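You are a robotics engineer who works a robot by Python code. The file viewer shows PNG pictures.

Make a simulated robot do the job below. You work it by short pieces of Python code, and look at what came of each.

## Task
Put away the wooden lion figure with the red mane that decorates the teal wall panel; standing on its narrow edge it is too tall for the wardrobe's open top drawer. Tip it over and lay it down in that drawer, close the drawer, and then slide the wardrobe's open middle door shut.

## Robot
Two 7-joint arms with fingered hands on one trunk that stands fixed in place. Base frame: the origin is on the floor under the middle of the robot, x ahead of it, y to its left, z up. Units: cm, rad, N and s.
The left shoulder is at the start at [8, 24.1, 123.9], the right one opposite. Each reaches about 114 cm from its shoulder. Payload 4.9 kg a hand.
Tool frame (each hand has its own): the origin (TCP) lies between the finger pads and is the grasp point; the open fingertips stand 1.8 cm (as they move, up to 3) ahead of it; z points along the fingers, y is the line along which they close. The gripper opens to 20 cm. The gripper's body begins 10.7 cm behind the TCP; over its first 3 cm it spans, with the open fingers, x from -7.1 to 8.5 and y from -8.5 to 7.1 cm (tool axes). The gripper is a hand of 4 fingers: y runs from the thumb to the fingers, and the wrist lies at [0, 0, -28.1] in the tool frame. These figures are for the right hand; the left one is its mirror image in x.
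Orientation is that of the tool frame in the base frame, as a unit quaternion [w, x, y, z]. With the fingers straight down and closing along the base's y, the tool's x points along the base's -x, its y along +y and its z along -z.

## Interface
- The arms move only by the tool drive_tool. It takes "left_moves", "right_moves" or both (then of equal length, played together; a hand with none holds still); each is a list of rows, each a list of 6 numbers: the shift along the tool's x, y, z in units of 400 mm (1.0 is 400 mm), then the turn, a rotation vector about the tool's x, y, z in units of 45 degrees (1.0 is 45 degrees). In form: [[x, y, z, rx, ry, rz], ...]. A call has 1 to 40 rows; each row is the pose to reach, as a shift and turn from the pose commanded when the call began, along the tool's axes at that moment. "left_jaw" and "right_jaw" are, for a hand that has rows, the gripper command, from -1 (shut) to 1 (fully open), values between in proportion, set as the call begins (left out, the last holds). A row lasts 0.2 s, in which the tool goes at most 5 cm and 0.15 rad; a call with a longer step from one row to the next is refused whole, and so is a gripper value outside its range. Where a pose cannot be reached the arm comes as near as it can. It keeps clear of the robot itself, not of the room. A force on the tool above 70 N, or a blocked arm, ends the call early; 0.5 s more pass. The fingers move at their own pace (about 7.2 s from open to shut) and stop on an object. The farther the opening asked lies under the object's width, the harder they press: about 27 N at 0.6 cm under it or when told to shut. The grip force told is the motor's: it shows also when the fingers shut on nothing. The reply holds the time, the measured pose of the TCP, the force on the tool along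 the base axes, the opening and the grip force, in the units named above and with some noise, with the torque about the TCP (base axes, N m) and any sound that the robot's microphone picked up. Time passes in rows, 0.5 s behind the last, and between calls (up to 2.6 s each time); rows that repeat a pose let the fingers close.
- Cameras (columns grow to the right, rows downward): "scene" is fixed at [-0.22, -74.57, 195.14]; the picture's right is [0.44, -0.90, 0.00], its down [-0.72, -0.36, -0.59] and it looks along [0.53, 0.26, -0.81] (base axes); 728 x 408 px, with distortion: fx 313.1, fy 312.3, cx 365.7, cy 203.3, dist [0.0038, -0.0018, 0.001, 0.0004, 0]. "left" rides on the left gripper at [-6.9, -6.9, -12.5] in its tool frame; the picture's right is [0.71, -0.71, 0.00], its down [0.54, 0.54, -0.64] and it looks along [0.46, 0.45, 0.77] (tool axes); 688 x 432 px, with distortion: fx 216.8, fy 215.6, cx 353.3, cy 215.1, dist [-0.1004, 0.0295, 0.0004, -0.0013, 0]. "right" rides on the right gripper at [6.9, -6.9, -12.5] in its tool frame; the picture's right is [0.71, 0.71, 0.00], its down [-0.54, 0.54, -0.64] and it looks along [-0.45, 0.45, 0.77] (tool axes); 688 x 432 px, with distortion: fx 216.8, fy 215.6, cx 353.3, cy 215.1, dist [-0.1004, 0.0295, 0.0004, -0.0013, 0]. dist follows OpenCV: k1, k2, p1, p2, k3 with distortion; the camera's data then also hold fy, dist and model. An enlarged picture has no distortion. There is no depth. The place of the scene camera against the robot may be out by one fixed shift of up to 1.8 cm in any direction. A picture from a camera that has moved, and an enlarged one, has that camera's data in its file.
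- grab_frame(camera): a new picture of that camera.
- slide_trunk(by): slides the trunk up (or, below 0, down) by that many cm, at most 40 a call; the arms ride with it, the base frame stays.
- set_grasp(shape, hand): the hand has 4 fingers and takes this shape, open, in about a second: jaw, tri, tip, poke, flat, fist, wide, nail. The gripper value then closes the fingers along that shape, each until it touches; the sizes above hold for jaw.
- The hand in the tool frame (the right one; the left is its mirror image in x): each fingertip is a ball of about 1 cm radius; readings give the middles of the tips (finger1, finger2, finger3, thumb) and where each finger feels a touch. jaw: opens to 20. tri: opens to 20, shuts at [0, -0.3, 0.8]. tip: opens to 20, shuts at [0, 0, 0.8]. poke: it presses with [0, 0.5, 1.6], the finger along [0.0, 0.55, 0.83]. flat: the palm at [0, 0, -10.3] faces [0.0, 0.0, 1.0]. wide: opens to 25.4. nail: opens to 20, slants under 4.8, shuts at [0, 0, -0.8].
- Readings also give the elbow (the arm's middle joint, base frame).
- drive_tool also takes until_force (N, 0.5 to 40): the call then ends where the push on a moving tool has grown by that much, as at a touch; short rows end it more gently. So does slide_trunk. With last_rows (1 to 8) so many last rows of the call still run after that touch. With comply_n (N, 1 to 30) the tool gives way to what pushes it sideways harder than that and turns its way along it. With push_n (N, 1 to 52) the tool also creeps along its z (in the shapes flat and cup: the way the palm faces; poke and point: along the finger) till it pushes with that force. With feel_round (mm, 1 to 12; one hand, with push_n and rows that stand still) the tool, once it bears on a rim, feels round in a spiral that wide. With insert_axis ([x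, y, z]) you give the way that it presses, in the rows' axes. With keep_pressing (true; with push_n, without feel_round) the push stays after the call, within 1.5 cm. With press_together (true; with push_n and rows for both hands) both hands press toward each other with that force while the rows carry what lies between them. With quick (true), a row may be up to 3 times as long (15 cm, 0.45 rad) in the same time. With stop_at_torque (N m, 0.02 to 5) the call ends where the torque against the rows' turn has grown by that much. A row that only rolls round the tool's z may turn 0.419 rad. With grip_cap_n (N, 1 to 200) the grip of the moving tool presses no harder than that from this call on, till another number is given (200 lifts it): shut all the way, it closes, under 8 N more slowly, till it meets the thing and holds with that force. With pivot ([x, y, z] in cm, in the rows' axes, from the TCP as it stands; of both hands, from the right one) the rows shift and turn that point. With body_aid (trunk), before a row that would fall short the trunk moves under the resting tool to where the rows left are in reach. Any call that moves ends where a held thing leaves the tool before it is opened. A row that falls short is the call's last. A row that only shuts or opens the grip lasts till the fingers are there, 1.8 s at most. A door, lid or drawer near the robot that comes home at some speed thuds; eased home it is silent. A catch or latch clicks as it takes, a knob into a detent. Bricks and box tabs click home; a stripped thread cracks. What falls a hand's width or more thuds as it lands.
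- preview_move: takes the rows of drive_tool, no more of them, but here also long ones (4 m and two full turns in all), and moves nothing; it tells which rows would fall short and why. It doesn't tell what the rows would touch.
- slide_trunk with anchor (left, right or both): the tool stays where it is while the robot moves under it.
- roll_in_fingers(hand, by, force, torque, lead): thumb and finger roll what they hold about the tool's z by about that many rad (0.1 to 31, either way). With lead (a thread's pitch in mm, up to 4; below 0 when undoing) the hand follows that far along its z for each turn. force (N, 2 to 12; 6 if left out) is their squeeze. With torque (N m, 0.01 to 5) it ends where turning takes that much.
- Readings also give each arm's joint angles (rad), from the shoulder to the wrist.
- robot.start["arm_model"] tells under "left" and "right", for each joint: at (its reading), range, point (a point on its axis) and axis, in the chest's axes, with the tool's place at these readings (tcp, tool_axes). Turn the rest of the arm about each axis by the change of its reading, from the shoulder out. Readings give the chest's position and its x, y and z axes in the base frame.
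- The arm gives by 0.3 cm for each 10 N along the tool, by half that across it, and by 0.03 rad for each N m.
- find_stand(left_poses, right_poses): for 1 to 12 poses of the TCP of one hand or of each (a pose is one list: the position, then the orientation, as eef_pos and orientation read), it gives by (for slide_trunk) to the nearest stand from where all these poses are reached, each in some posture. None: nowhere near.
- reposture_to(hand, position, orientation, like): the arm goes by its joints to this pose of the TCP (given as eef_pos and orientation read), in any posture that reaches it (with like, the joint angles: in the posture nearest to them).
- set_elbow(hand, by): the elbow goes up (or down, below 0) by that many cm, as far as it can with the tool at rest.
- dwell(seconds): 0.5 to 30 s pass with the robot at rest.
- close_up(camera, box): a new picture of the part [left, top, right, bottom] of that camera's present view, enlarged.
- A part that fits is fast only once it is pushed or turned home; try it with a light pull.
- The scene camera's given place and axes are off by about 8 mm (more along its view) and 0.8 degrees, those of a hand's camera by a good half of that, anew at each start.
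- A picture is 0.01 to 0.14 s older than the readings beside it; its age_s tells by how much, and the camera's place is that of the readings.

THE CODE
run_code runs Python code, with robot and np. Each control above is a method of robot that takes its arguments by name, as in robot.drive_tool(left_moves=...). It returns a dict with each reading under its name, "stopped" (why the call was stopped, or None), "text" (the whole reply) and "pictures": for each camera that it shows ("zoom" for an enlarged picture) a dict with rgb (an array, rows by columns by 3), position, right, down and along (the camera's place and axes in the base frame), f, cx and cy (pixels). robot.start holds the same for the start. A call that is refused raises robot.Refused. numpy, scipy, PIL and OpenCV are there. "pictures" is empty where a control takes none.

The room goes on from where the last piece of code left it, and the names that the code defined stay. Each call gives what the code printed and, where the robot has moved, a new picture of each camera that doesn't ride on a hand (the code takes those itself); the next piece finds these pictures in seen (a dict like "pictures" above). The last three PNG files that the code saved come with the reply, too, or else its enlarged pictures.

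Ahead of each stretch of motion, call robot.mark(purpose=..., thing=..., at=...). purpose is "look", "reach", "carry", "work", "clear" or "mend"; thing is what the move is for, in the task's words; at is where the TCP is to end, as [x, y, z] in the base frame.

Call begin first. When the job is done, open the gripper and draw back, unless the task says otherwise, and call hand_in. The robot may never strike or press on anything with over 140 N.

Request:
begin()

```text
The code runs in /workdir/runs/start0.
time: 0.0
left_eef_pos: [70.51, 33.99, 138.45]
left_orientation: [-0.001, 0.0, 1.0, -0.001]
left_force: [0.0, -0.2, -0.6]
left_ft_torque: [-0.02, 0.03, 0.0]
left_grip_width: 19.96
left_grip_force: 0.0
left_shape: jaw
left_fingertips: [[-11.03, 0.06, 0.76], [-0.03, 11.02, 0.83], [10.96, -0.01, 0.85], [0.01, -11.05, 0.83]]
left_joint angles: [0.831, 2.107, -1.271, 1.19, 2.0, -2.009, 2.11]
left_elbow: [36.45, 49.31, 148.0]
right_eef_pos: [62.78, -34.05, 138.56]
right_orientation: [-0.001, 0.0, 1.0, 0.0]
right_force: [-0.8, 0.2, 0.2]
right_ft_torque: [0.01, 0.01, 0.01]
right_grip_width: 20.01
right_grip_force: 0.0
right_shape: jaw
right_fingertips: [[10.88, 0.05, 0.78], [-0.02, 10.91, 0.78], [-10.97, -0.02, 0.77], [-0.04, -11.0, 0.77]]
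right_joint angles: [-0.641, 2.086, 1.131, 1.456, 1.058, 2.009, 0.522]
right_elbow: [41.13, -4.47, 147.33]
trunk travel left (down, up): [-25.7, 58.3]
chest position: [0.64, 0.26, 123.92]
chest axes: [[1.0, -0.0002, -0.0049], [0.0002, 1.0, -0.0013], [0.0049, 0.0013, 1.0]]
at 0 s; pictures: scene
```

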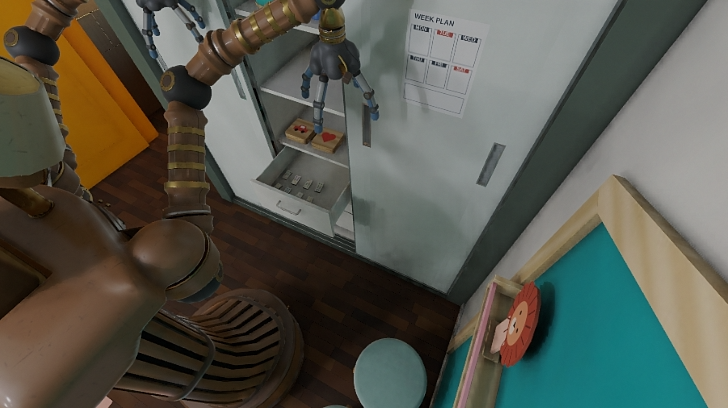

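```python
import json
from PIL import Image
print({k:v for k,v in robot.start.items() if k not in ('pictures','text')})
def save(p,name): Image.fromarray(np.asarray(p['rgb']).astype(np.uint8)).save(name)
r=robot.grab_frame(camera='left'); pl=r['pictures']['left']; save(pl,'l.png')
r=robot.grab_frame(camera='right'); pr=r['pictures']['right']; save(pr,'r.png')
print({k:v for k,v in pr.items() if k!='rgb'})
r=robot.close_up(camera='scene',box=[420,240,620,408]); pz=r['pictures']['zoom']; save(pz,'z.png')
print({k:v for k,v in pz.items() if k!='rgb'})
```

```text
{'stopped': None, 'time': 0.0, 'left_eef_pos': [70.51, 33.99, 138.45], 'left_orientation': [-0.001, 0.0, 1.0, -0.001], 'left_force': [0.0, -0.2, -0.6], 'left_ft_torque': [-0.02, 0.03, 0.0], 'left_grip_width': 19.96, 'left_grip_force': 0.0, 'left_shape': 'jaw', 'left_fingertips': [[-11.03, 0.06, 0.76], [-0.03, 11.02, 0.83], [10.96, -0.01, 0.85], [0.01, -11.05, 0.83]], 'left_joint angles': [0.831, 2.107, -1.271, 1.19, 2.0, -2.009, 2.11], 'left_elbow': [36.45, 49.31, 148.0], 'right_eef_pos': [62.78, -34.05, 138.56], 'right_orientation': [-0.001, 0.0, 1.0, 0.0], 'right_force': [-0.8, 0.2, 0.2], 'right_ft_torque': [0.01, 0.01, 0.01], 'right_grip_width': 20.01, 'right_grip_force': 0.0, 'right_shape': 'jaw', 'right_fingertips': [[10.88, 0.05, 0.78], [-0.02, 10.91, 0.78], [-10.97, -0.02, 0.77], [-0.04, -11.0, 0.77]], 'right_joint angles': [-0.641, 2.086, 1.131, 1.456, 1.058, 2.009, 0.522], 'right_elbow': [41.13, -4.47, 147.33], 'trunk travel left (down, up)': [-25.7, 58.3], 'chest position': [0.64, 0.26, 123.92], 'chest axes': [[1.0, -0.0002, -0.0049], [0.0002, 1.0, -0.0013], [0.0049, 0.0013, 1.0]], 'arm_model': {'left': {'at': [0.8306, 2.10609, -1.2699, 1.18979, 2.0005, -2.00905, 2.11098], 'range': [[-1.8675, 1.8675], [-1.15192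, 2.16421], [-2.56563, 2.56563], [0.03491, 2.56563], [-2.86234, 2.86234], [-2.00713, 2.00713], [-3.00197, 3.00197]], 'point': [[7.34, 23.92, 11.11], [7.4, 23.93, 0.08], [15.14, 32.44, 6.97], [35.72, 49.17, 24.12], [47.23, 46.62, 31.37], [68.94, 33.54, 43.43], [69.0, 33.56, 36.43]], 'axis': [[-0.0049, -0.0013, 1.0], [0.7384, -0.6744, 0.0027], [-0.5776, -0.6345, -0.5137], [0.5513, 0.1609, -0.8186], [-0.7736, 0.4659, -0.4295], [-0.5136, -0.858, -0.0056], [-0.0078, -0.0019, 1.0]], 'slides': [False, False, False, False, False, False, False], 'tcp': [69.16, 33.6, 15.36], 'tool_axes': [[-1.0, -0.0007, -0.0078], [-0.0007, 1.0, 0.0019], [0.0078, 0.0019, -1.0]]}, 'right': {'at': [-0.64019, 2.08602, 1.13062, 1.45491, 1.05854, 2.00887, 0.5222], 'range': [[-1.8675, 1.8675], [-1.15192, 2.16421], [-2.56563, 2.56563], [0.03491, 2.56563], [-2.86234, 2.86234], [-2.00713, 2.00713], [-3.00197, 3.00197]], 'point': [[7.34, -24.27, 11.05], [7.4, -24.26, 0.02], [16.73, -17.29, 6.68], [40.03, -4.56, 23.77], [48.63, -12.4, 31.27], [61.21, -34.45, 43.24], [61.27, -34.44, 36.24]], 'axis': [[0.0049, 0.0013, -1.0], [0.5974, -0.8019, 0.0019], [0.6954, 0.5192, 0.4968], [0.6158, -0.0745, -0.7843], [0.4482, -0.7856, 0.4265], [0.8666, 0.4989, 0.0081], [0.0083, 0.0019, -1.0]], 'slides': [False, False, False, False, False, False, False], 'tcp': [61.45, -34.4, 15.17], 'tool_axes': [[-1.0, -0.0002, -0.0083], [-0.0002, 1.0, 0.0019], [0.0083, 0.0019, -1.0]]}}}
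{'position': array([ 55.95, -41.07, 151.02]), 'right': array([-7.070e-01,  7.072e-01,  4.000e-04]), 'down': array([0.5427, 0.5423, 0.6414]), 'along': array([ 0.4535,  0.4536, -0.7672]), 'f': 216.8, 'cx': 353.3, 'cy': 215.1, 'fy': 215.6, 'dist': array([-0.1004,  0.0295,  0.0004, -0.0013,  0.    ]), 'model': 'radial', 'age_s': 0.03}
{'position': array([ -0.22, -74.57, 195.14]), 'right': array([ 0.4426, -0.8967,  0.    ]), 'down': array([-0.7244, -0.3576, -0.5894]), 'along': array([ 0.5285,  0.2609, -0.8078]), 'f': 761.6, 'cx': -10.2, 'cy': -88.9, 'age_s': 0.038}
at 0 s; pictures: l.png, r.png, z.png
```

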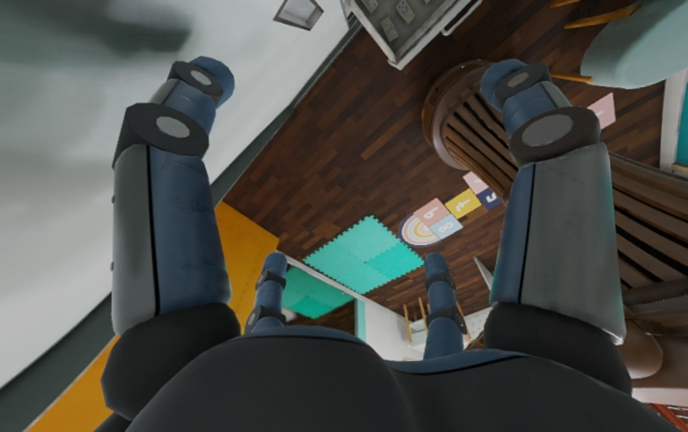

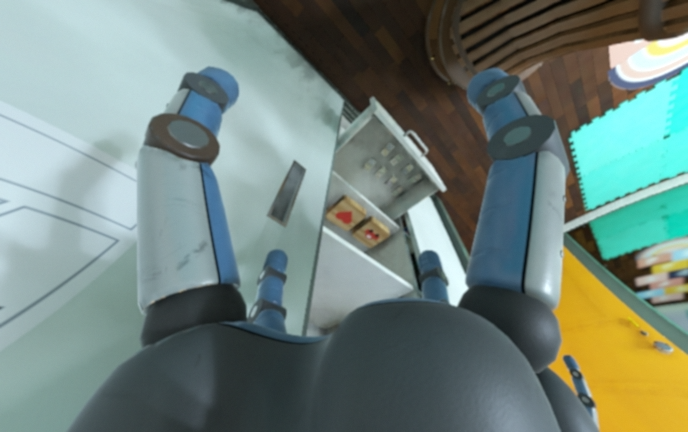

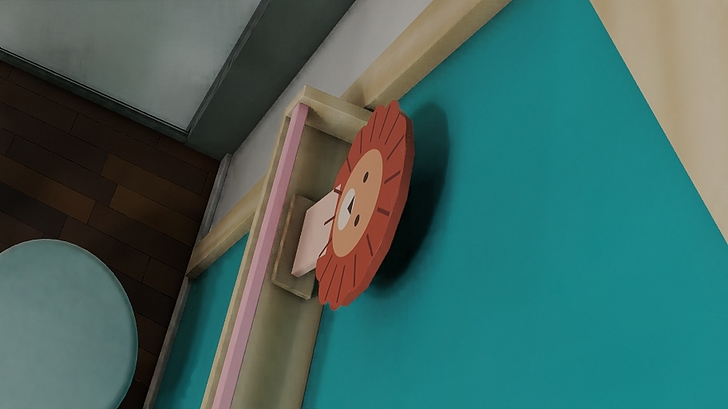

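```python
P={}
P['l0']=pl;P['r0']=pr;P['z_lion0']=pz;P['scene0']=robot.start['pictures']['scene']
def zoom(cam,box,name,gamma=1.0):
    r=robot.close_up(camera=cam,box=box); p=r['pictures']['zoom']; P[name]=p
    im=np.asarray(p['rgb']).astype(float)
    im=255*(im/255)**gamma
    Image.fromarray(im.astype(np.uint8)).save(name+'.png')
    print(name,im.shape,{k:v for k,v in p.items() if k in('f','cx','cy')})
    return p
zoom('scene',[230,110,400,255],'z_dr0',0.7)
zoom('right',[300,80,470,260],'zr_dr0',0.8)
zoom('scene',[460,265,570,385],'z_lion1',0.7)
```

```text
z_dr0 (409, 728, 3) {'f': 879.5, 'cx': 506.3, 'cy': 263.0}
zr_dr0 (433, 688, 3) {'f': 490.1, 'cx': 265.7, 'cy': 327.6}
z_lion1 (409, 728, 3) {'f': 1066.5, 'cx': -143.2, 'cy': -210.0}
at 0 s; pictures: z_dr0.png, zr_dr0.png, z_lion1.png
```

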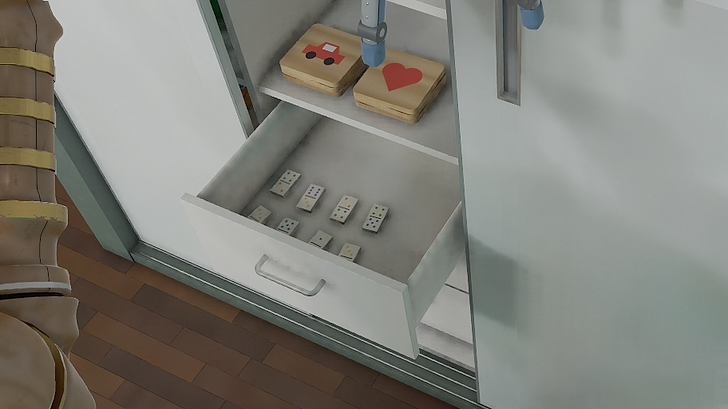

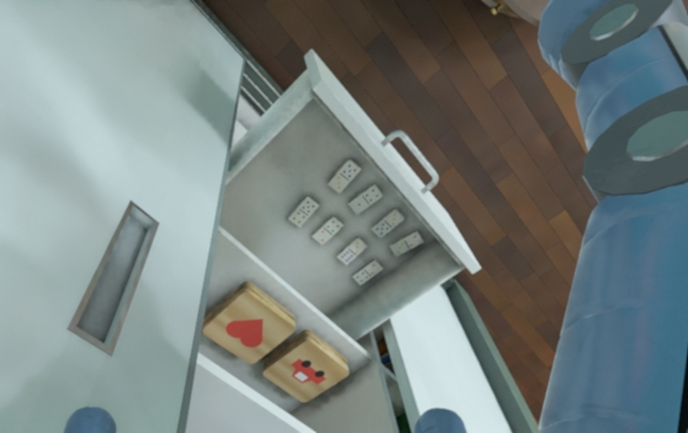

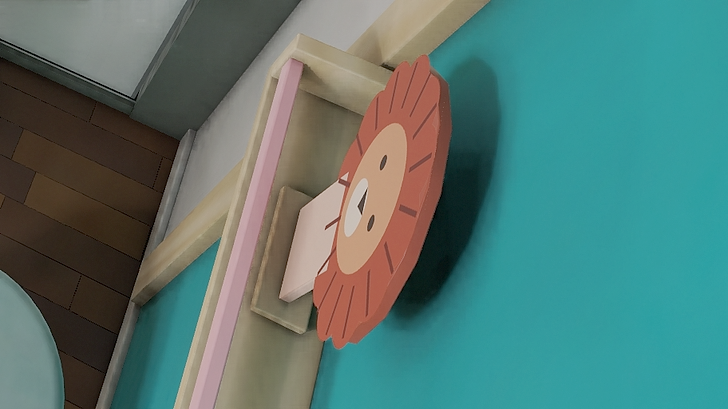

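```python
import cv2
np.set_printoptions(precision=2,suppress=True,linewidth=160)
def ray(p,uv):
    if isinstance(p,str): p=P[p]
    fx=p['f'];fy=p.get('fy',fx)
    if p.get('dist') is not None:
        K=np.array([[fx,0,p['cx']],[0,fy,p['cy']],[0,0,1.]])
        x,y=cv2.undistortPointsIter(np.array([[uv]],float),K,np.array(p['dist'],float),None,None,(3,100,1e-9))[0,0]
    else: x=(uv[0]-p['cx'])/fx;y=(uv[1]-p['cy'])/fy
    d=x*np.array(p['right'])+y*np.array(p['down'])+np.array(p['along'])
    return np.array(p['position'],float),d/np.linalg.norm(d)
def tri(*obs):
    A=np.zeros((3,3));b=np.zeros(3);rs=[ray(*o) for o in obs]
    for o,d in rs:
        M=np.eye(3)-np.outer(d,d);A+=M;b+=M@o
    x=np.linalg.solve(A,b)
    return x,np.array([np.linalg.norm(np.cross(x-o,d)) for o,d in rs])
def onpl(p,uv,ax,val):
    o,d=ray(p,uv);return o+d*(val-o[ax])/d[ax]
def proj(p,X):
    if isinstance(p,str): p=P[p]
    v=np.array(X,float)-p['position'];x=v@p['right'];y=v@p['down'];z=v@p['along'];x/=z;y/=z
    if p.get('dist') is not None:
        k1,k2,p1,p2,k3=p['dist'];r2=x*x+y*y;s=1+k1*r2+k2*r2*r2
        x,y=x*s+2*p1*x*y+p2*(r2+2*x*x),y*s+p1*(r2+2*y*y)+2*p2*x*y
    return np.array([p['f']*x+p['cx'],p.get('fy',p['f'])*y+p['cy']])
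for n,a,b in [('front top left outer',(181,198),(481,268)),('front top right outer',(403,291),(311,49)),('handle L',(257,270),(437,180)),('handle R',(312,294),(399,133)),('heart tip',(389,92),(261,320)),('dom1',(375,218),(304,211)),('dom4',(285,182),(367,272)),('dom2',(344,208),(328,230)),('recess bot R',(520,105),(131,201)),('recess bot L',(498,98),(158,223)),('car window',(330,48),(301,377))]:
    print(n,*tri(('z_dr0',a),('zr_dr0',b)))
for uv in [(461,304),(448,296),(232,203),(447,350)]: print(uv,onpl('scene0',uv,2,0))
print(onpl('z_lion1',(188,130),2,0),onpl('z_lion1',(100,400),2,0))
zoom('scene',[200,0,400,140],'z_up0',0.7)
zoom('scene',[330,80,530,250],'z_door0',0.7)
zoom('left',[260,0,500,110],'zl_dr0',0.8)
```

```text
front top left outer [62.41 17.8  80.44] [0.42 0.42]
front top right outer [ 60.24 -28.19  85.45] [0.75 0.75]
handle L [59.44  2.44 73.14] [0.08 0.08]
handle R [59.5  -8.46 72.98] [0.27 0.27]
heart tip [89.64 -8.34 93.07] [0.03 0.03]
dom1 [79.39 -8.39 71.14] [0.3 0.3]
dom4 [79.34 10.52 71.13] [0.33 0.33]
dom2 [78.65 -2.53 71.58] [0.11 0.11]
recess bot R [ 78.2  -36.8  111.53] [1.05 1.05]
recess bot L [ 77.65 -33.93 112.26] [0.87 0.87]
car window [93.07  4.81 94.38] [0.62 0.62]
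(461, 304) [ 83.89 -99.34   0.  ]
(448, 296) [ 85.2  -90.53   0.  ]
(232, 203) [82.07 81.17  0.  ]
(447, 350) [ 54.47 -99.57   0.  ]
[  85.03 -100.36    0.  ] [ 36.44 -99.81   0.  ]
z_up0 (409, 728, 3) {'f': 910.3, 'cx': 555.0, 'cy': 593.1}
z_door0 (409, 728, 3) {'f': 750.4, 'cx': 210.2, 'cy': 296.4}
zl_dr0 (433, 688, 3) {'f': 567.8, 'cx': 265.1, 'cy': 669.3}
at 0 s; pictures: z_up0.png, z_door0.png, zl_dr0.png
```

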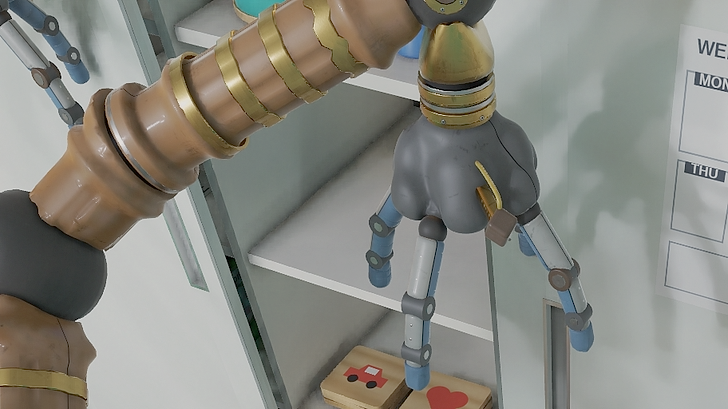

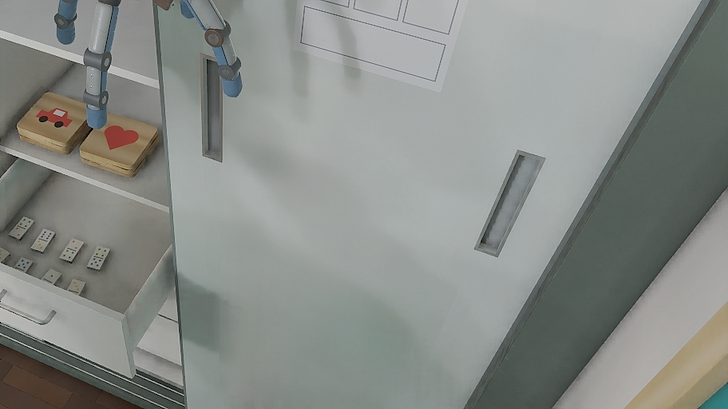

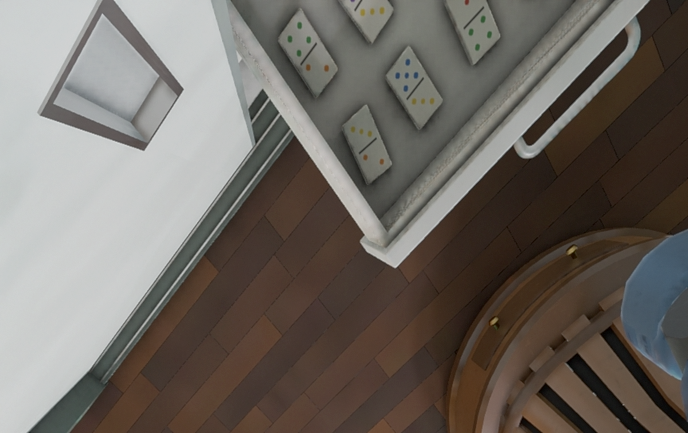

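```python
for n,a,b,c in [('front top left outer',(181,198),(481,268),(397,267)),('handle L',(257,270),(437,180),(526,154)),('dom4',(285,182),(367,272),(307,52)),('dom8',(258,217),(406,244),(367,143)),('dom7',(286,229),(387,223),(414,87))]:
    print(n,*tri(('z_dr0',a),('zr_dr0',b),('zl_dr0',c)),*tri(('zr_dr0',b),('zl_dr0',c)),*tri(('z_dr0',a),('zl_dr0',c)))
zoom('left',[330,0,490,80],'zl_dr1',0.8)
zoom('scene',[250,130,360,245],'z_dr1',0.7)
zoom('right',[325,90,450,225],'zr_dr1',0.8)
```

```text
front top left outer [63.33 20.76 77.12] [0.93 0.85 0.54] [62.82 21.14 75.73] [0.02 0.02] [63.66 20.94 77.71] [0.56 0.56]
handle L [60.18  4.61 69.82] [0.86 0.62 0.51] [59.71  4.86 68.89] [0.09 0.09] [60.51  4.74 69.94] [0.62 0.62]
dom4 [82.36 15.32 64.27] [1.23 1.11 0.57] [82.08 15.68 62.4 ] [0.2 0.2] [82.72 15.52 64.98] [0.72 0.72]
dom8 [72.57 15.11 64.47] [1.34 1.01 0.75] [72.03 15.62 62.78] [0.13 0.13] [73.02 15.29 64.89] [0.93 0.93]
dom7 [72.53  8.71 64.28] [1.4  1.04 0.82] [71.97  9.12 62.5 ] [0.09 0.09] [72.98  8.94 64.72] [0.99 0.99]
zl_dr1 (433, 688, 3) {'f': 850.8, 'cx': 97.4, 'cy': 959.4}
z_dr1 (409, 728, 3) {'f': 1109.1, 'cx': 578.9, 'cy': 260.4}
zr_dr1 (433, 688, 3) {'f': 657.8, 'cx': 233.4, 'cy': 402.4}
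at 0 s; pictures: zl_dr1.png, z_dr1.png, zr_dr1.png
```

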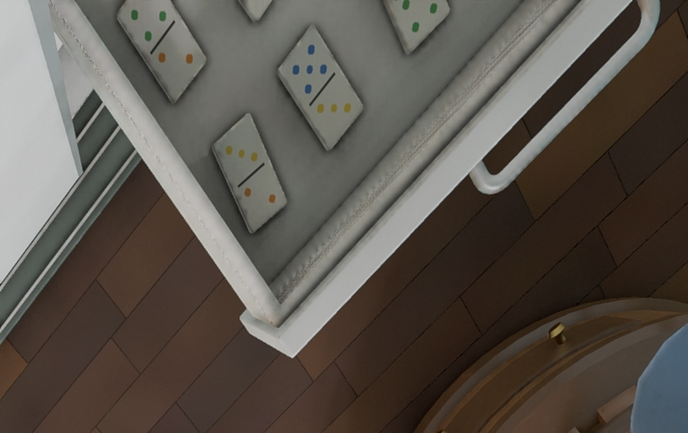

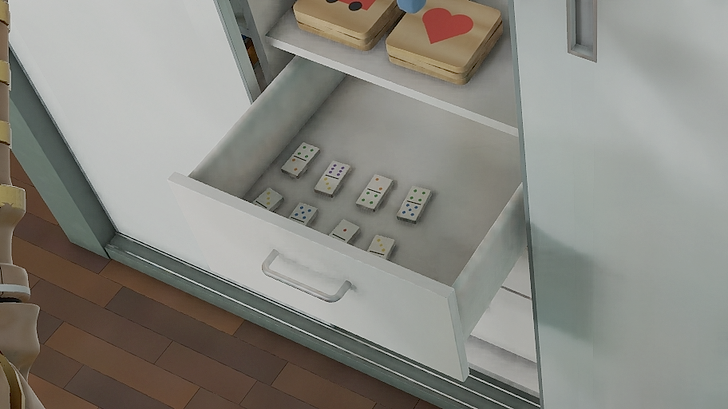

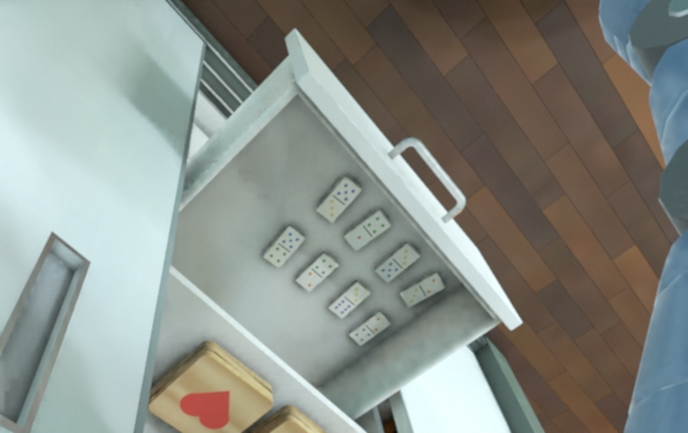

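```python
for n,uv in [('FL',(168,180)),('FL in',(174,173)),('FR',(447,297)),('FR in',(454,288)),('side L back',(297,56)),('side R back',(521,185))]: print(n,onpl('z_dr1',uv,2,77.3))
for n,uv in [('FL',(522,323)),('FL in',(511,331)),('FR',(296,29)),('FR in',(285,39)),('side L back',(357,417)),('side R back',(180,208)),('side R fr',(297,88))]: print(n,onpl('zr_dr1',uv,2,75.8))
for uv in [(283,246),(317,272),(349,299),(369,329),(339,199),(367,230),(397,262),(422,290)]: print(onpl('zr_dr1',uv,2,62.6))
for uv in [(414,204),(374,192),(333,177),(300,159)]: print(onpl('z_dr1',uv,2,64.5))
print('lion')
for Y in (-90,-92,-94):
  print(Y,[onpl('z_lion1',uv,1,Y) for uv in [(421,56),(333,348),(440,150),(420,225),(280,296),(301,210),(362,200)]])
```

```text
FL [64.01 20.78 77.3 ]
FL in [65.41 20.84 77.3 ]
FR [ 64.16 -23.9   77.3 ]
FR in [ 65.78 -24.    77.3 ]
side L back [92.39 18.92 77.3 ]
side R back [ 84.91 -23.61  77.3 ]
FL [62.88 21.14 75.8 ]
FL in [64.6  21.25 75.8 ]
FR [ 61.15 -26.9   75.8 ]
FR in [ 62.54 -27.02  75.8 ]
side L back [89.19 18.73 75.8 ]
side R back [ 83.51 -22.52  75.8 ]
side R fr [ 64.76 -22.66  75.8 ]
[82.02 -4.73 62.6 ]
[81.27  2.04 62.6 ]
[80.8   9.12 62.6 ]
[82.01 15.74 62.6 ]
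[71.72 -4.49 62.6 ]
[71.8   1.96 62.6 ]
[71.78  9.18 62.6 ]
[71.89 15.78 62.6 ]
[83.68 -5.3  64.5 ]
[83.   1.4 64.5]
[82.74  8.69 64.5 ]
[83.55 15.38 64.5 ]
lion
-90 [array([ 29.45, -90.  , 146.46]), array([ 16.18, -90.  , 142.4 ]), array([ 22.96, -90.  , 150.78]), array([ 19.87, -90.  , 150.02]), array([ 20.8 , -90.  , 131.72]), array([ 25.81, -90.  , 131.82]), array([ 23.32, -90.  , 142.17])]
-92 [array([ 33.29, -92.  , 140.15]), array([ 18.31, -92.  , 135.57]), array([ 25.96, -92.  , 145.03]), array([ 22.47, -92.  , 144.18]), array([ 23.52, -92.  , 123.5 ]), array([ 29.19, -92.  , 123.61]), array([ 26.37, -92.  , 135.31])]
-94 [array([ 37.14, -94.  , 133.84]), array([ 20.43, -94.  , 128.73]), array([ 28.97, -94.  , 139.28]), array([ 25.08, -94.  , 138.33]), array([ 26.25, -94.  , 115.28]), array([ 32.56, -94.  , 115.4 ]), array([ 29.42, -94.  , 128.44])]
at 0 s; pictures: none, as the robot has not moved
```

```python
for Y in (-99,-100.5):
    a=onpl('z_lion1',(316,380),1,Y);print(a)
    print([onpl('z_lion1',uv,2,a[2]+1.2) for uv in [(282,186),(250,306),(304,331),(280,296),(301,210)]])
print('shelf front L',*tri(('z_dr0',(260,87)),('zr_dr0',(371,357))))
print('shelf2 front L', onpl('z_up0',(249,252),0,89), onpl('z_dr0',(260,87),0,89), onpl('z_dr0',(260,87),1,20.5),onpl('zr_dr0',(371,357),1,20.5),onpl('z_up0',(249,252),1,20.5))
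zoom('scene',[420,260,560,408],'z_lion2',0.6)
zoom('scene',[478,278,548,372],'z_lion3',0.6)
zoom('left',[560,0,688,250],'zl_wall',0.8)
```

```text
[ 23.85 -99.   109.39]
[array([ 35.69, -93.46, 110.59]), array([ 26.18, -93.35, 110.59]), array([ 26.26, -97.22, 110.59]), array([ 27.81, -95.14, 110.59]), array([ 34.55, -95.17, 110.59])]
[  25.33 -100.5   104.12]
[array([ 37.92, -94.64, 105.32]), array([ 27.82, -94.52, 105.32]), array([ 27.91, -98.63, 105.32]), array([ 29.55, -96.42, 105.32]), array([ 36.71, -96.46, 105.32])]
shelf front L [85.71 16.2  86.71] [0.73 0.73]
shelf2 front L [ 89.    20.84 114.72] [89.   20.18 83.13] [89.3  20.5  82.76] [88.19 20.5  80.71] [ 88.68  20.5  115.  ]
z_lion2 (409, 728, 3) {'f': 865.1, 'cx': 21.4, 'cy': -156.5}
z_lion3 (409, 728, 3) {'f': 1361.6, 'cx': -274.9, 'cy': -324.5}
zl_wall (433, 688, 3) {'f': 343.3, 'cx': -54.7, 'cy': 372.4}
at 0 s; pictures: z_lion2.png, z_lion3.png, zl_wall.png
```

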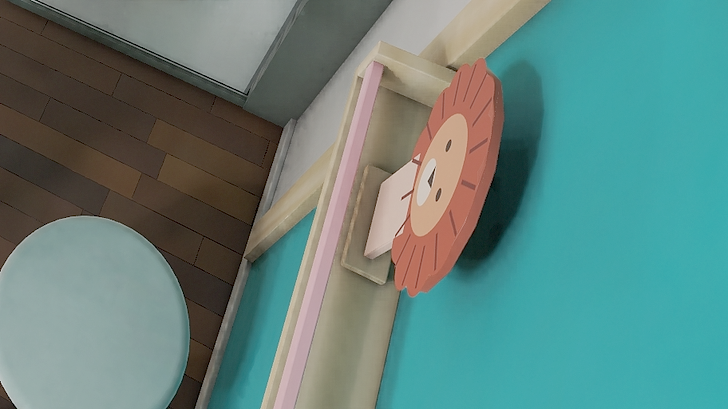

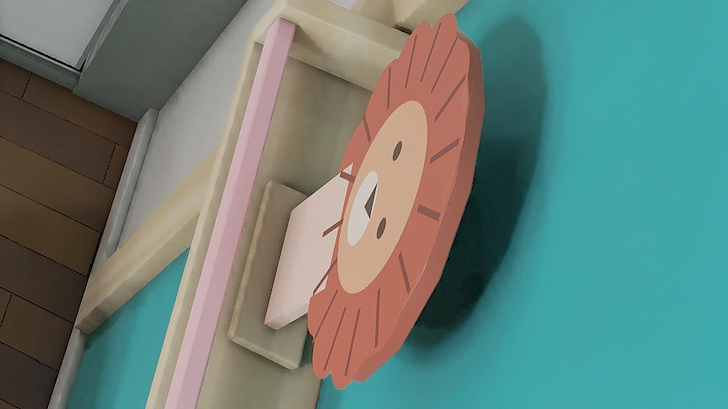

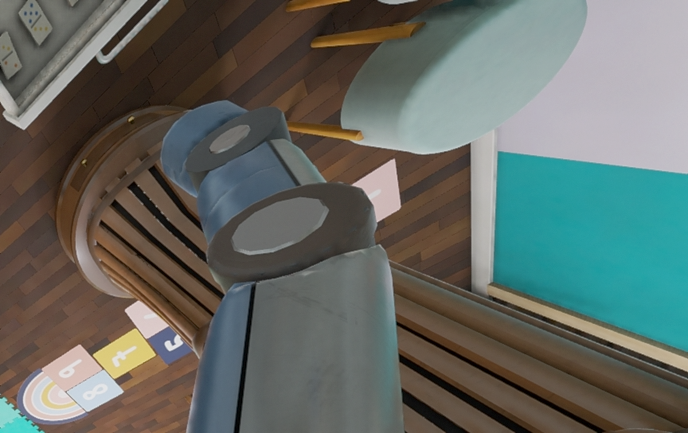

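```python
from scipy.spatial.transform import Rotation as Rot, Slerp
from scipy.interpolate import CubicSpline, PchipInterpolator
last=robot.start
def q2R(q): return Rot.from_quat([q[1],q[2],q[3],q[0]]).as_matrix()
def R2q(R): q=Rot.from_matrix(R).as_quat(); return [float(q[3]),float(q[0]),float(q[1]),float(q[2])]
def pose(h='right'): return np.array(last[h+'_eef_pos'],float),q2R(last[h+'_orientation'])
def unit(v): v=np.array(v,float);return v/np.linalg.norm(v)
def Rzy(z,y):
    z=unit(z);y=np.array(y,float);y=unit(y-z*(y@z));return np.column_stack([np.cross(y,z),y,z])
def rv(v): return Rot.from_rotvec(v).as_matrix()
def path(wps,start,ds=4.0,da=0.12,smooth=True,ease=True):
    W=[start]+list(wps);t=[0]
    for a,b in zip(W[:-1],W[1:]):
        t.append(t[-1]+max(np.linalg.norm(np.array(b[0])-a[0])/ds,Rot.from_matrix(a[1].T@b[1]).magnitude()/da,1e-3))
    t=np.array(t);pos=np.array([w[0] for w in W],float)
    sl=Slerp(t,Rot.from_matrix([w[1] for w in W]))
    f=PchipInterpolator(t,pos) if smooth and len(W)>2 else (lambda s:np.array([np.interp(s,t,pos[:,i]) for i in range(3)]))
    n=int(np.ceil(t[-1]))
    if ease and n>=3:
        n+=1;w=np.ones(n);w[0]=w[-1]=0.5
    else: w=np.ones(n)
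    s=np.minimum(np.cumsum(w)/w.sum()*t[-1],t[-1])
    return [(f(x),sl(x).as_matrix()) for x in s]
def rows(ps,start):
    p0,R0=start
    return [[float(v) for v in np.r_[R0.T@(np.array(p)-p0)/40,Rot.from_matrix(R0.T@R).as_rotvec()/(np.pi/4)]] for p,R in ps]
def show(r,h='right'):
    print('t',r.get('time'),'stopped',r.get('stopped'))
    print({k[len(h)+1:]:v for k,v in r.items() if k.startswith(h)})
    print({k:v for k,v in r.items() if not k.startswith(('left','right')) and k not in('pictures','text','time','stopped','chest axes')})
def go(wps,h='right',ds=4.0,da=0.12,jaw=None,start=None,smooth=True,ease=True,hold=0,**kw):
    global last
    st=start or pose(h);rs=rows(path(wps,st,ds,da,smooth,ease),st);rs+= [rs[-1]]*hold
    a={h+'_moves':rs}
    if jaw is not None:a[h+'_jaw']=jaw
    last=robot.drive_tool(**a,**kw);show(last,h);return last
def prev(wps,h='right',ds=4.0,da=0.12,start=None):
    st=start or pose(h);rs=rows(path(wps,st,ds,da),st)
    r=robot.preview_move(**{h+'_moves':rs});print(len(rs),r['text']);return r
AM=robot.start['arm_model']
def fk(q,h='right',chest=None):
    m=AM[h];R=np.eye(3);t=np.zeros(3);pts=[]
    for i in range(7):
        p=np.array(m['point'][i]);Ri=rv(np.array(m['axis'][i])*(q[i]-m['at'][i]))
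        pts.append(R@p+t);t=R@(p-Ri@p)+t;R=R@Ri
    C=np.array(last['chest axes']).T;c=np.array(last['chest position']) if chest is None else chest
    return C@(R@np.array(m['tcp'])+t)+c,C@R@np.array(m['tool_axes']).T,np.array(pts)@C.T+c
print(fk(last['right_joint angles']))
rim=[(449,14),(456,22),(468,50),(469,100),(459,170),(435,235),(410,295),(378,350),(352,379),(338,388),(320,378),(314,360),(309,315),(345,160),(372,95),(392,58),(420,24)]
for Y in (-94,-95.5):
    Q=np.array([onpl('z_lion3',uv,1,Y) for uv in rim])[:,[0,2]]
    s=np.linalg.lstsq(np.c_[2*Q,np.ones(len(Q))],(Q**2).sum(1),rcond=None)[0];print(Y,s[:2],np.linalg.norm(Q-s[:2],axis=1))
Lc=np.array([31,-95,126.])
pA=np.array([35,-74,135.]);zA=unit(Lc-pA);RA=Rzy(zA,[0,0,-1])@rv([0,0,-np.pi/4])
print(RA,RA@[6.9,-6.9,0])
r=prev([(pA,RA)])
print(r.keys())
```

```text
(array([ 62.13, -34.1 , 138.8 ]), array([[-1., -0.,  0.],
       [-0.,  1.,  0.],
       [-0.,  0., -1.]]), array([[  8.03, -24.  , 134.97],
       [  8.04, -24.  , 123.94],
       [ 17.39, -17.02, 130.54],
       [ 40.77,  -4.25, 147.5 ],
       [ 49.41, -12.09, 154.96],
       [ 62.05, -34.13, 166.87],
       [ 62.07, -34.13, 159.87]]))
-94 [ 29.22 130.23] [8.78 8.58 8.52 8.49 8.71 8.28 8.41 8.62 8.81 8.94 8.76 8.54 8.5  8.13 8.52 8.83 8.92]
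-95.5 [ 31.49 125.22] [9.46 9.24 9.18 9.14 9.38 8.92 9.06 9.28 9.49 9.63 9.43 9.2  9.15 8.76 9.17 9.51 9.61]
[[-0.75 -0.64 -0.17]
 [-0.14  0.4  -0.91]
 [ 0.65 -0.65 -0.39]] [-0.71 -3.72  8.99]
14 every row is in reach
right fingertips at the last pose, as now bent (base frame): [[26.6, -76.3, 141.7], [27.7, -70.5, 127.5], [42.9, -73.3, 127.6], [41.8, -79.3, 141.8]]
dict_keys(['stopped', 'text', 'every row is in reach', 'right fingertips at the last pose, as now bent (base frame)', 'pictures'])
at 0 s; pictures: scene
```

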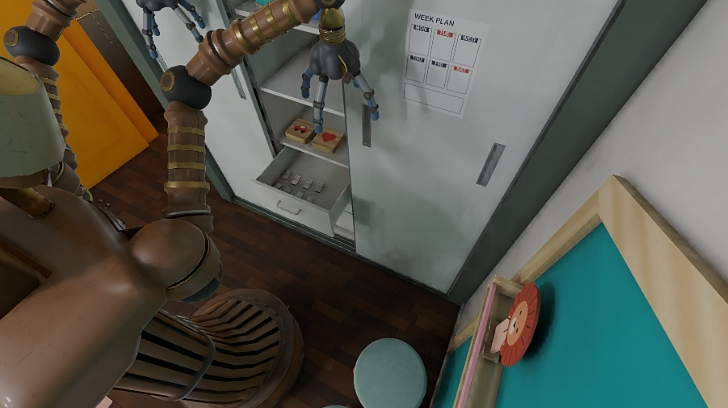

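```python
Rg0=Rzy([0,-1,0],[0,0,-1])
def lionR(up,n): up=unit(up);n=unit(n);return np.column_stack([np.cross(up,n),up,n])
L0=lionR([0,0,1],[0,1,0])
for roll in (-45,-135,45):
    Rg=Rg0@rv([0,0,np.radians(roll)]);RA=Rzy(zA,[0,0,-1])@rv([0,0,np.radians(roll)])
    for nm,up,pp in (('P1',[0,1,0],[77.5,-2.5]),('P3',[1,0,0],[80,-12])):
        Rp=lionR(up,[0,0,1])@L0.T@Rg
        print('---',roll,nm,'cam at grasp',Rg@[6.9,-6.9,0],'cam at place',Rp@[6.9,-6.9,0])
        prev([(pA,RA),([31,-88,126],Rg),([31,-95,126],Rg),([31,-94,136],Rg),([36,-80,136],Rg),([65,-15,100],Rp),(pp+[90],Rp),(pp+[65],Rp)],ds=8,da=0.25)
```

```text
--- -45 P1 cam at grasp [0.   0.   9.76] cam at place [-0.    9.76  0.  ]
32 right hand would fall short: row 15, 16, 17, 18, 19, 20, 21, 22, 23, 24, 25, 26, 27, 28, 29, 30, 31, 32 (row 15: joint 4 at its end (1 is at the shoulder); short by 2.2 cm and 0.087 rad; another posture of the arm reaches the last pose; with body_aid the robot looks for a place from which the rows are in reach)
right fingertips at the last pose, as now bent (base frame): [[85.2, 5.1, 64.3], [85.2, -10.3, 64.3], [69.8, -10.3, 64.2], [69.7, 5.2, 64.2]]
--- -45 P3 cam at grasp [0.   0.   9.76] cam at place [9.76 0.   0.  ]
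29 every row is in reach
right fingertips at the last pose, as now bent (base frame): [[87.7, -19.8, 64.3], [72.3, -19.8, 64.2], [72.3, -4.4, 64.2], [87.8, -4.3, 64.3]]
--- -135 P1 cam at grasp [9.76 0.   0.  ] cam at place [-9.76  0.    0.  ]
35 right hand would fall short: row 18, 19, 20, 21, 22, 23, 24, 25, 26, 27, 28 (row 18: joint 4, 7 at its end (1 is at the shoulder); short by 1.1 cm and 0.035 rad; another posture of the arm reaches the last pose; with body_aid the robot looks for a place from which the rows are in reach)
right fingertips at the last pose, as now bent (base frame): [[69.8, 5.1, 64.2], [85.2, 5.1, 64.3], [85.2, -10.3, 64.3], [69.7, -10.4, 64.2]]
--- -135 P3 cam at grasp [9.76 0.   0.  ] cam at place [0.   9.76 0.  ]
32 right hand would fall short: row 19, 20, 21, 22, 23, 24, 25, 26, 27, 28, 29, 30, 31, 32 (row 19: joint 4, 6, 7 at its end (1 is at the shoulder); short by 1.8 cm and 0.052 rad; another posture of the arm reaches the last pose; with body_aid the robot looks for a place from which the rows are in reach)
right fingertips at the last pose, as now bent (base frame): [[87.7, -4.4, 64.3], [87.7, -19.8, 64.3], [72.3, -19.8, 64.2], [72.2, -4.3, 64.2]]
--- 45 P1 cam at grasp [-9.76  0.   -0.  ] cam at place [ 9.76 -0.    0.  ]
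32 right hand would fall short: row 21, 22 (row 21: joint 6, 7 at its end (1 is at the shoulder); short by 3.5 cm and 0.157 rad; another posture of the arm reaches the last pose; with body_aid the robot looks for a place from which the rows are in reach)
right fingertips at the last pose, as now bent (base frame): [[85.2, -10.3, 64.3], [69.8, -10.3, 64.2], [69.8, 5.1, 64.3], [85.3, 5.2, 64.3]]
--- 45 P3 cam at grasp [-9.76  0.   -0.  ] cam at place [-0.   -9.76  0.  ]
29 every row is in reach
right fingertips at the last pose, as now bent (base frame): [[72.3, -19.8, 64.2], [72.3, -4.4, 64.2], [87.7, -4.4, 64.3], [87.8, -19.9, 64.3]]
at 0 s; pictures: scene
```

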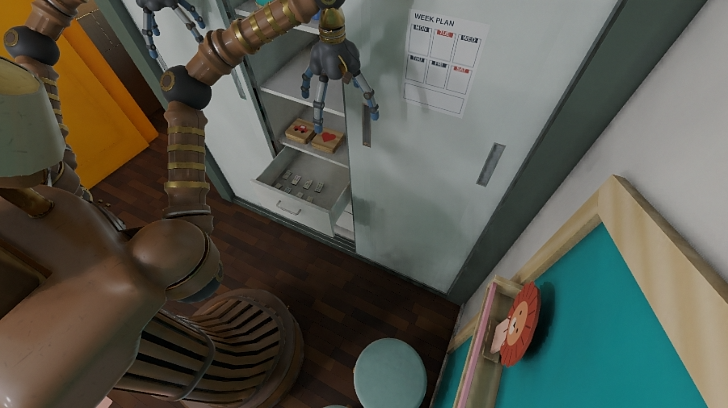

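```python
def ikstep(q,p,R,h='right',it=30,chest=None):
    q=np.array(q,float);lim=np.array(AM[h]['range'])
    for _ in range(it):
        p0,R0,_p=fk(q,h,chest)
        e=np.r_[(np.array(p)-p0)/30,Rot.from_matrix(R@R0.T).as_rotvec()]
        if np.linalg.norm(e)<1e-3:break
        J=np.zeros((6,7))
        for i in range(7):
            d=q.copy();d[i]+=1e-4;p1,R1,_p=fk(d,h,chest)
            J[:,i]=np.r_[(p1-p0)/30,Rot.from_matrix(R1@np.linalg.inv(R0)).as_rotvec()]/1e-4
        w=np.ones(7)
        for k in range(2):
            Wm=np.diag(w);dq=Wm@J.T@np.linalg.solve(J@Wm@J.T+1e-4*np.eye(6),e)
            m=np.where(dq>0,lim[:,1]-q,q-lim[:,0]);w=np.clip(m/0.5,0.001,1)
        q=np.clip(q+dq*min(1,0.3/np.abs(dq).max()),lim[:,0],lim[:,1])
    return q,np.linalg.norm(e)
def sim(wps,h='right',every=4,q=None,st=None):
    q=np.array(last[h+'_joint angles']) if q is None else q;ps=path(wps,st or pose(h),6,0.2)
    for i,(p,R) in enumerate(ps):
        q,e=ikstep(q,p,R,h)
        if i%every==0 or i==len(ps)-1 or e>0.01: 
            pts=fk(q,h)[2];print(i,p,q,'e%.3f'%e,'elb',pts[3],'wr',pts[5])
    return q
for roll in (-45,45):
    Rg=Rg0@rv([0,0,np.radians(roll)]);RA=Rzy(zA,[0,0,-1])@rv([0,0,np.radians(roll)])
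    Rp=lionR([0,1,0],[0,0,1])@L0.T@Rg;pp=[77.5,-2.5]
    Rm=lionR([0.5,-0.5,0.7],[-0.5,0.5,0.714])@L0.T@Rg;Rm=Rot.from_matrix(Rm).as_matrix()
    W=[(pA,RA),([31,-88,126],Rg),([31,-95,126],Rg),([31,-94,136],Rg),([36,-84,136],Rg),([60,-60,116],Rm),([68,-12,96],Rp),(pp+[88],Rp),(pp+[65],Rp)]
    print(roll);sim(W);prev(W,ds=8,da=0.25)
```

```text
-45
0 [ 60.38 -36.5  138.55] [-0.64  2.07  1.11  1.48  0.99  1.97  0.43] e0.000 elb [ 41.13  -4.21 146.95] wr [ 61.35 -34.67 166.54]
4 [ 44.42 -56.05 137.48] [-0.62  1.94  0.99  1.88  0.74  1.35 -0.23] e0.000 elb [ 43.24  -2.99 142.27] wr [ 50.06 -39.97 159.79]
8 [ 34.38 -75.57 134.46] [-0.51  2.06  1.28  2.25  1.18  0.26 -0.96] e0.000 elb [ 43.91  -8.48 146.05] wr [ 38.72 -49.59 144.17]
12 [ 31.   -94.97 126.76] [ 0.08  1.88  1.7   2.14  0.17 -0.65  0.34] e0.000 elb [ 50.37 -31.62 136.84] wr [ 30.99 -66.89 126.76]
16 [ 38.45 -80.87 135.48] [-0.38  2.08  1.45  2.3  -0.12 -0.43  0.34] e0.000 elb [ 45.61 -13.45 146.15] wr [ 36.19 -52.99 137.83]
20 [ 55.29 -66.62 122.03] [-0.6   2.15  1.52  2.27 -1.05 -0.55  1.01] e0.000 elb [ 41.1   -6.38 148.7 ] wr [ 43.42 -46.16 137.15]
24 [ 61.98 -51.79 111.9 ] [-0.67  2.11  1.62  2.27 -1.24 -0.89  0.8 ] e0.000 elb [ 40.69  -3.41 146.88] wr [ 46.73 -42.18 133.42]
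28 [ 63.85 -35.76 106.07] [-0.85  2.06  1.67  2.24 -1.43 -1.05  0.39] e0.000 elb [ 37.39   2.9  144.71] wr [ 51.48 -33.7  131.18]
32 [ 65.9  -19.77 100.08] [-0.98  1.97  1.78  2.   -1.71 -1.16  0.17] e0.000 elb [ 34.57   8.15 140.65] wr [ 61.45 -20.71 127.78]
36 [76.21 -3.5  90.4 ] [-0.91  1.75  1.93  1.39 -1.82 -1.25  0.38] e0.000 elb [ 38.33   8.52 130.39] wr [ 76.21  -3.5  118.47]
40 [77.5  -2.5  68.75] [-0.79  1.45  2.07  1.1  -1.69 -1.07  0.47] e0.000 elb [ 41.64   4.82 116.35] wr [77.5  -2.5  96.83]
41 [77.5 -2.5 65. ] [-0.76  1.39  2.09  1.03 -1.68 -1.04  0.5 ] e0.000 elb [ 42.02   3.52 113.71] wr [77.51 -2.5  93.07]
33 right hand would fall short: row 25, 26, 27, 28, 29, 30, 31, 32, 33 (row 25: joint 7 at its end (1 is at the shoulder); short by 0.3 cm and 0.314 rad; another posture of the arm reaches the last pose; with body_aid the robot looks for a place from which the rows are in reach)
right fingertips at the last pose, as now bent (base frame): [[85.2, 5.1, 64.3], [85.2, -10.3, 64.3], [69.8, -10.3, 64.2], [69.7, 5.2, 64.2]]
45
0 [ 60.38 -36.5  138.55] [-0.65  2.06  1.08  1.53  1.03  1.95  0.5 ] e0.000 elb [ 40.85  -3.43 146.67] wr [ 59.87 -34.49 166.54]
4 [ 44.42 -56.05 137.48] [-0.59  1.84  0.84  2.03  1.06  1.4   0.37] e0.000 elb [ 45.07  -3.16 138.45] wr [ 43.51 -38.81 159.61]
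8 [ 34.38 -75.57 134.46] [-0.3   1.58  1.03  2.25  1.59  0.81  0.41] e0.000 elb [ 51.8  -14.31 126.67] wr [ 38.73 -49.59 144.16]
12 [ 31.   -94.97 126.76] [ 0.15  1.18  1.23  2.14  2.73  0.76 -0.05] e0.000 elb [ 48.86 -34.3  108.31] wr [ 31.   -66.89 126.76]
16 [ 38.45 -80.87 135.48] [-0.16  1.39  1.08  2.3   2.31  0.85 -0.04] e0.000 elb [ 52.38 -20.44 117.84] wr [ 36.19 -52.99 137.83]
20 [ 55.29 -66.62 122.03] [-0.45  1.49  1.17  2.27  2.07  1.2  -0.1 ] e0.000 elb [ 49.99  -8.09 121.99] wr [ 43.43 -46.15 137.14]
24 [ 61.98 -51.79 111.9 ] [-0.59  1.49  1.27  2.27  2.06  1.52 -0.49] e0.000 elb [ 47.35  -2.43 121.53] wr [ 46.73 -42.17 133.41]
28 [ 63.85 -35.76 106.07] [-0.78  1.41  1.28  2.24  1.97  1.73 -1.  ] e0.000 elb [ 42.23   4.45 117.74] wr [ 51.48 -33.69 131.18]
32 [ 65.9  -19.77 100.08] [-0.96  1.34  1.31  2.    1.83  1.83 -1.36] e0.000 elb [ 36.32   9.71 114.95] wr [ 61.44 -20.71 127.78]
36 [76.21 -3.5  90.4 ] [-0.94  1.31  1.36  1.39  1.87  1.72 -1.18] e0.000 elb [ 36.9    8.74 113.34] wr [ 76.2   -3.51 118.47]
40 [77.5  -2.5  68.75] [-0.87  1.11  1.49  1.1   2.02  1.43 -1.03] e0.000 elb [ 37.19   3.92 104.25] wr [77.5  -2.5  96.83]
41 [77.5 -2.5 65. ] [-0.84  1.07  1.5   1.03  2.04  1.38 -1.  ] e0.000 elb [ 37.51   2.55 102.88] wr [77.5  -2.5  93.07]
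33 every row is in reach
right fingertips at the last pose, as now bent (base frame): [[85.2, -10.3, 64.3], [69.8, -10.3, 64.2], [69.8, 5.1, 64.3], [85.3, 5.2, 64.3]]
at 0 s; pictures: scene
```

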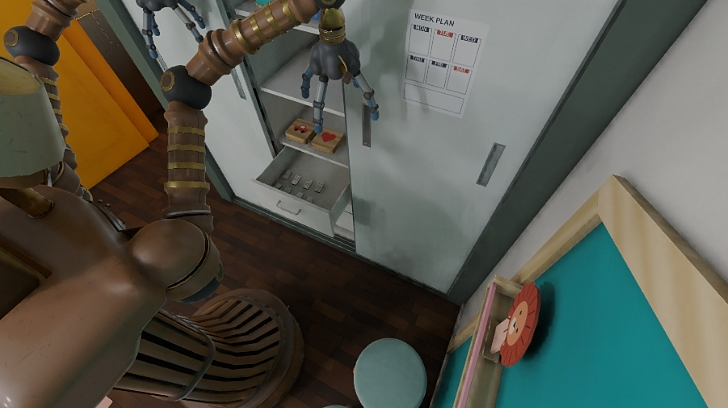

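```python
roll=-45
Rg=Rg0@rv([0,0,np.radians(roll)])
Rm=Rot.from_matrix(lionR([0.5,-0.5,0.7],[-0.5,0.5,0.714])@L0.T@Rg).as_matrix()
for pA_ in ([35,-74,135],[40,-74,135],[40,-74,130],[44,-76,130],[36,-76,128],[31,-74,135]):
  for yaw in (0,10):
    Rp=lionR([np.sin(np.radians(yaw)),np.cos(np.radians(yaw)),0],[0,0,1])@L0.T@Rg
    RA=Rzy(Lc-pA_,[0,0,-1])@rv([0,0,np.radians(roll)])
    W=[(pA_,RA),([31,-88,126],Rg),([31,-95,126],Rg),([31,-94,136],Rg),([36,-84,136],Rg),([60,-60,116],Rm),([74,-12,90],Rp),(pp+[82],Rp),(pp+[65],Rp)]
    print(pA_,yaw,robot.preview_move(right_moves=rows(path(W,pose(),7,0.22),pose()))['text'][:260].split('\n')[0])
```

```text
[35, -74, 135] 0 right hand would fall short: row 28, 29, 30, 31, 32, 33, 34, 35, 36 (row 28: joint 7 at its end (1 is at the shoulder); short by 0.3 cm and 0.384 rad; another posture of the arm reaches the last pose; with body_aid the robot looks for a place from which the ro
[35, -74, 135] 10 right hand would fall short: row 28, 29, 30, 31, 32, 33, 34, 35 (row 28: joint 7 at its end (1 is at the shoulder); short by 0.4 cm and 0.506 rad; another posture of the arm reaches the last pose; with body_aid the robot looks for a place from which the rows a
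[40, -74, 135] 0 right hand would fall short: row 28 (row 28: joint 7 at its end (1 is at the shoulder); short by 3.0 cm and 3.735 rad; another posture of the arm reaches the last pose; with body_aid the robot looks for a place from which the rows are in reach)
[40, -74, 135] 10 right hand would fall short: row 28 (row 28: joint 7 at its end (1 is at the shoulder); short by 3.3 cm and 3.787 rad; another posture of the arm reaches the last pose; with body_aid the robot looks for a place from which the rows are in reach)
[40, -74, 130] 0 right hand would fall short: row 28 (row 28: joint 7 at its end (1 is at the shoulder); short by 3.0 cm and 3.735 rad; another posture of the arm reaches the last pose; with body_aid the robot looks for a place from which the rows are in reach)
[40, -74, 130] 10 right hand would fall short: row 28 (row 28: joint 7 at its end (1 is at the shoulder); short by 3.5 cm and 3.77 rad; another posture of the arm reaches the last pose; with body_aid the robot looks for a place from which the rows are in reach)
[44, -76, 130] 0 right hand would fall short: row 28 (row 28: joint 7 at its end (1 is at the shoulder); short by 3.0 cm and 3.735 rad; another posture of the arm reaches the last pose; with body_aid the robot looks for a place from which the rows are in reach)
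[44, -76, 130] 10 right hand would fall short: row 28 (row 28: joint 7 at its end (1 is at the shoulder); short by 3.4 cm and 3.77 rad; another posture of the arm reaches the last pose; with body_aid the robot looks for a place from which the rows are in reach)
[36, -76, 128] 0 right hand would fall short: row 28 (row 28: joint 7 at its end (1 is at the shoulder); short by 3.0 cm and 3.735 rad; another posture of the arm reaches the last pose; with body_aid the robot looks for a place from which the rows are in reach)
[36, -76, 128] 10 right hand would fall short: row 28 (row 28: joint 7 at its end (1 is at the shoulder); short by 3.4 cm and 3.787 rad; another posture of the arm reaches the last pose; with body_aid the robot looks for a place from which the rows are in reach)
[31, -74, 135] 0 right hand would fall short: row 28, 29, 30, 31, 32, 33, 34, 35, 36 (row 28: joint 7 at its end (1 is at the shoulder); short by 0.3 cm and 0.384 rad; another posture of the arm reaches the last pose; with body_aid the robot looks for a place from which the ro
[31, -74, 135] 10 right hand would fall short: row 28, 29, 30, 31, 32, 33, 34, 35 (row 28: joint 7 at its end (1 is at the shoulder); short by 0.5 cm and 0.489 rad; another posture of the arm reaches the last pose; with body_aid the robot looks for a place from which the rows a
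at 0 s; pictures: scene
```

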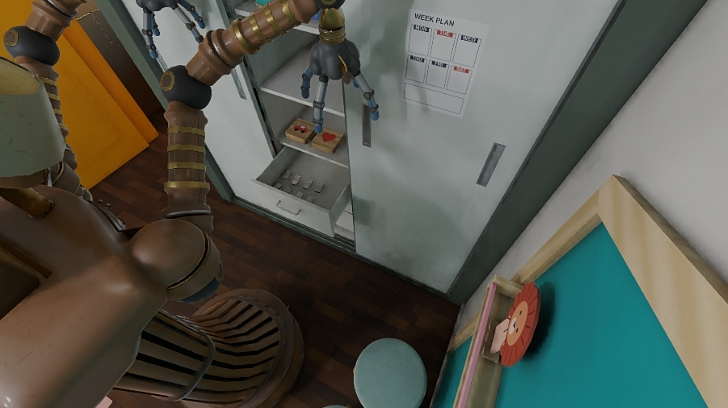

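```python
pA=np.array([37,-73,134.]);RA=Rzy(Lc-pA,[0,0,-1])
robot.mark(purpose='reach',thing='wooden lion figure',at=pA.tolist())
go([(pA,RA)],ds=4.3,da=0.13)
def grab(cam,name):
    p=robot.grab_frame(camera=cam)['pictures'][cam];P[name]=p;save(p,name+'.png');return p
grab('right','r1')
```

```text
t 3.5 stopped None
{'eef_pos': [36.87, -73.36, 133.79], 'orientation': [-0.077, 0.108, 0.809, -0.573], 'force': [0.0, 0.1, -0.2], 'ft_torque': [0.01, 0.03, -0.01], 'grip_width': 20.01, 'grip_force': 0.1, 'shape': 'jaw', 'fingertips': [[10.88, 0.05, 0.78], [-0.04, 10.94, 0.78], [-10.97, -0.02, 0.77], [-0.04, -11.0, 0.77]], 'joint angles': [-0.394, 1.599, 1.084, 2.196, 1.297, 0.71, -0.044], 'elbow': [50.74, -10.4, 127.18], "joints allow a turn about the tool's z of": [2.967, -4.189]}
{'trunk travel left (down, up)': [-25.7, 58.3], 'chest position': [0.65, 0.25, 124.08]}
at 4 s; pictures: scene, r1.png
```

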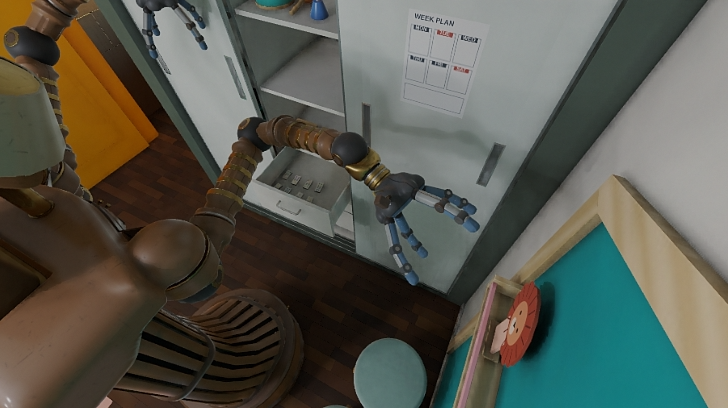

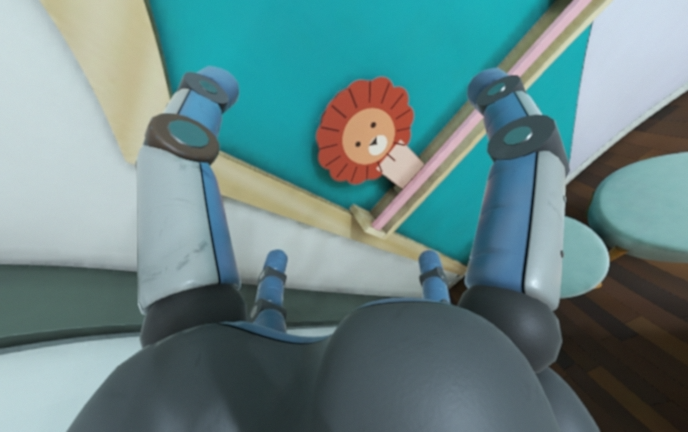

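```python
S1=last
zoom('right',[300,65,450,240],'zr_lion1',0.9)
zoom('scene',[370,170,500,295],'z_hand1',0.7)
zoom('scene',[215,0,400,175],'z_up1',0.7)
```

```text
zr_lion1 (433, 688, 3) {'f': 503.3, 'cx': 288.9, 'cy': 373.6}
z_hand1 (409, 728, 3) {'f': 1021.8, 'cx': 137.9, 'cy': 109.0}
z_up1 (409, 728, 3) {'f': 728.7, 'cx': 499.4, 'cy': 474.8}
at 4 s; pictures: zr_lion1.png, z_hand1.png, z_up1.png
```

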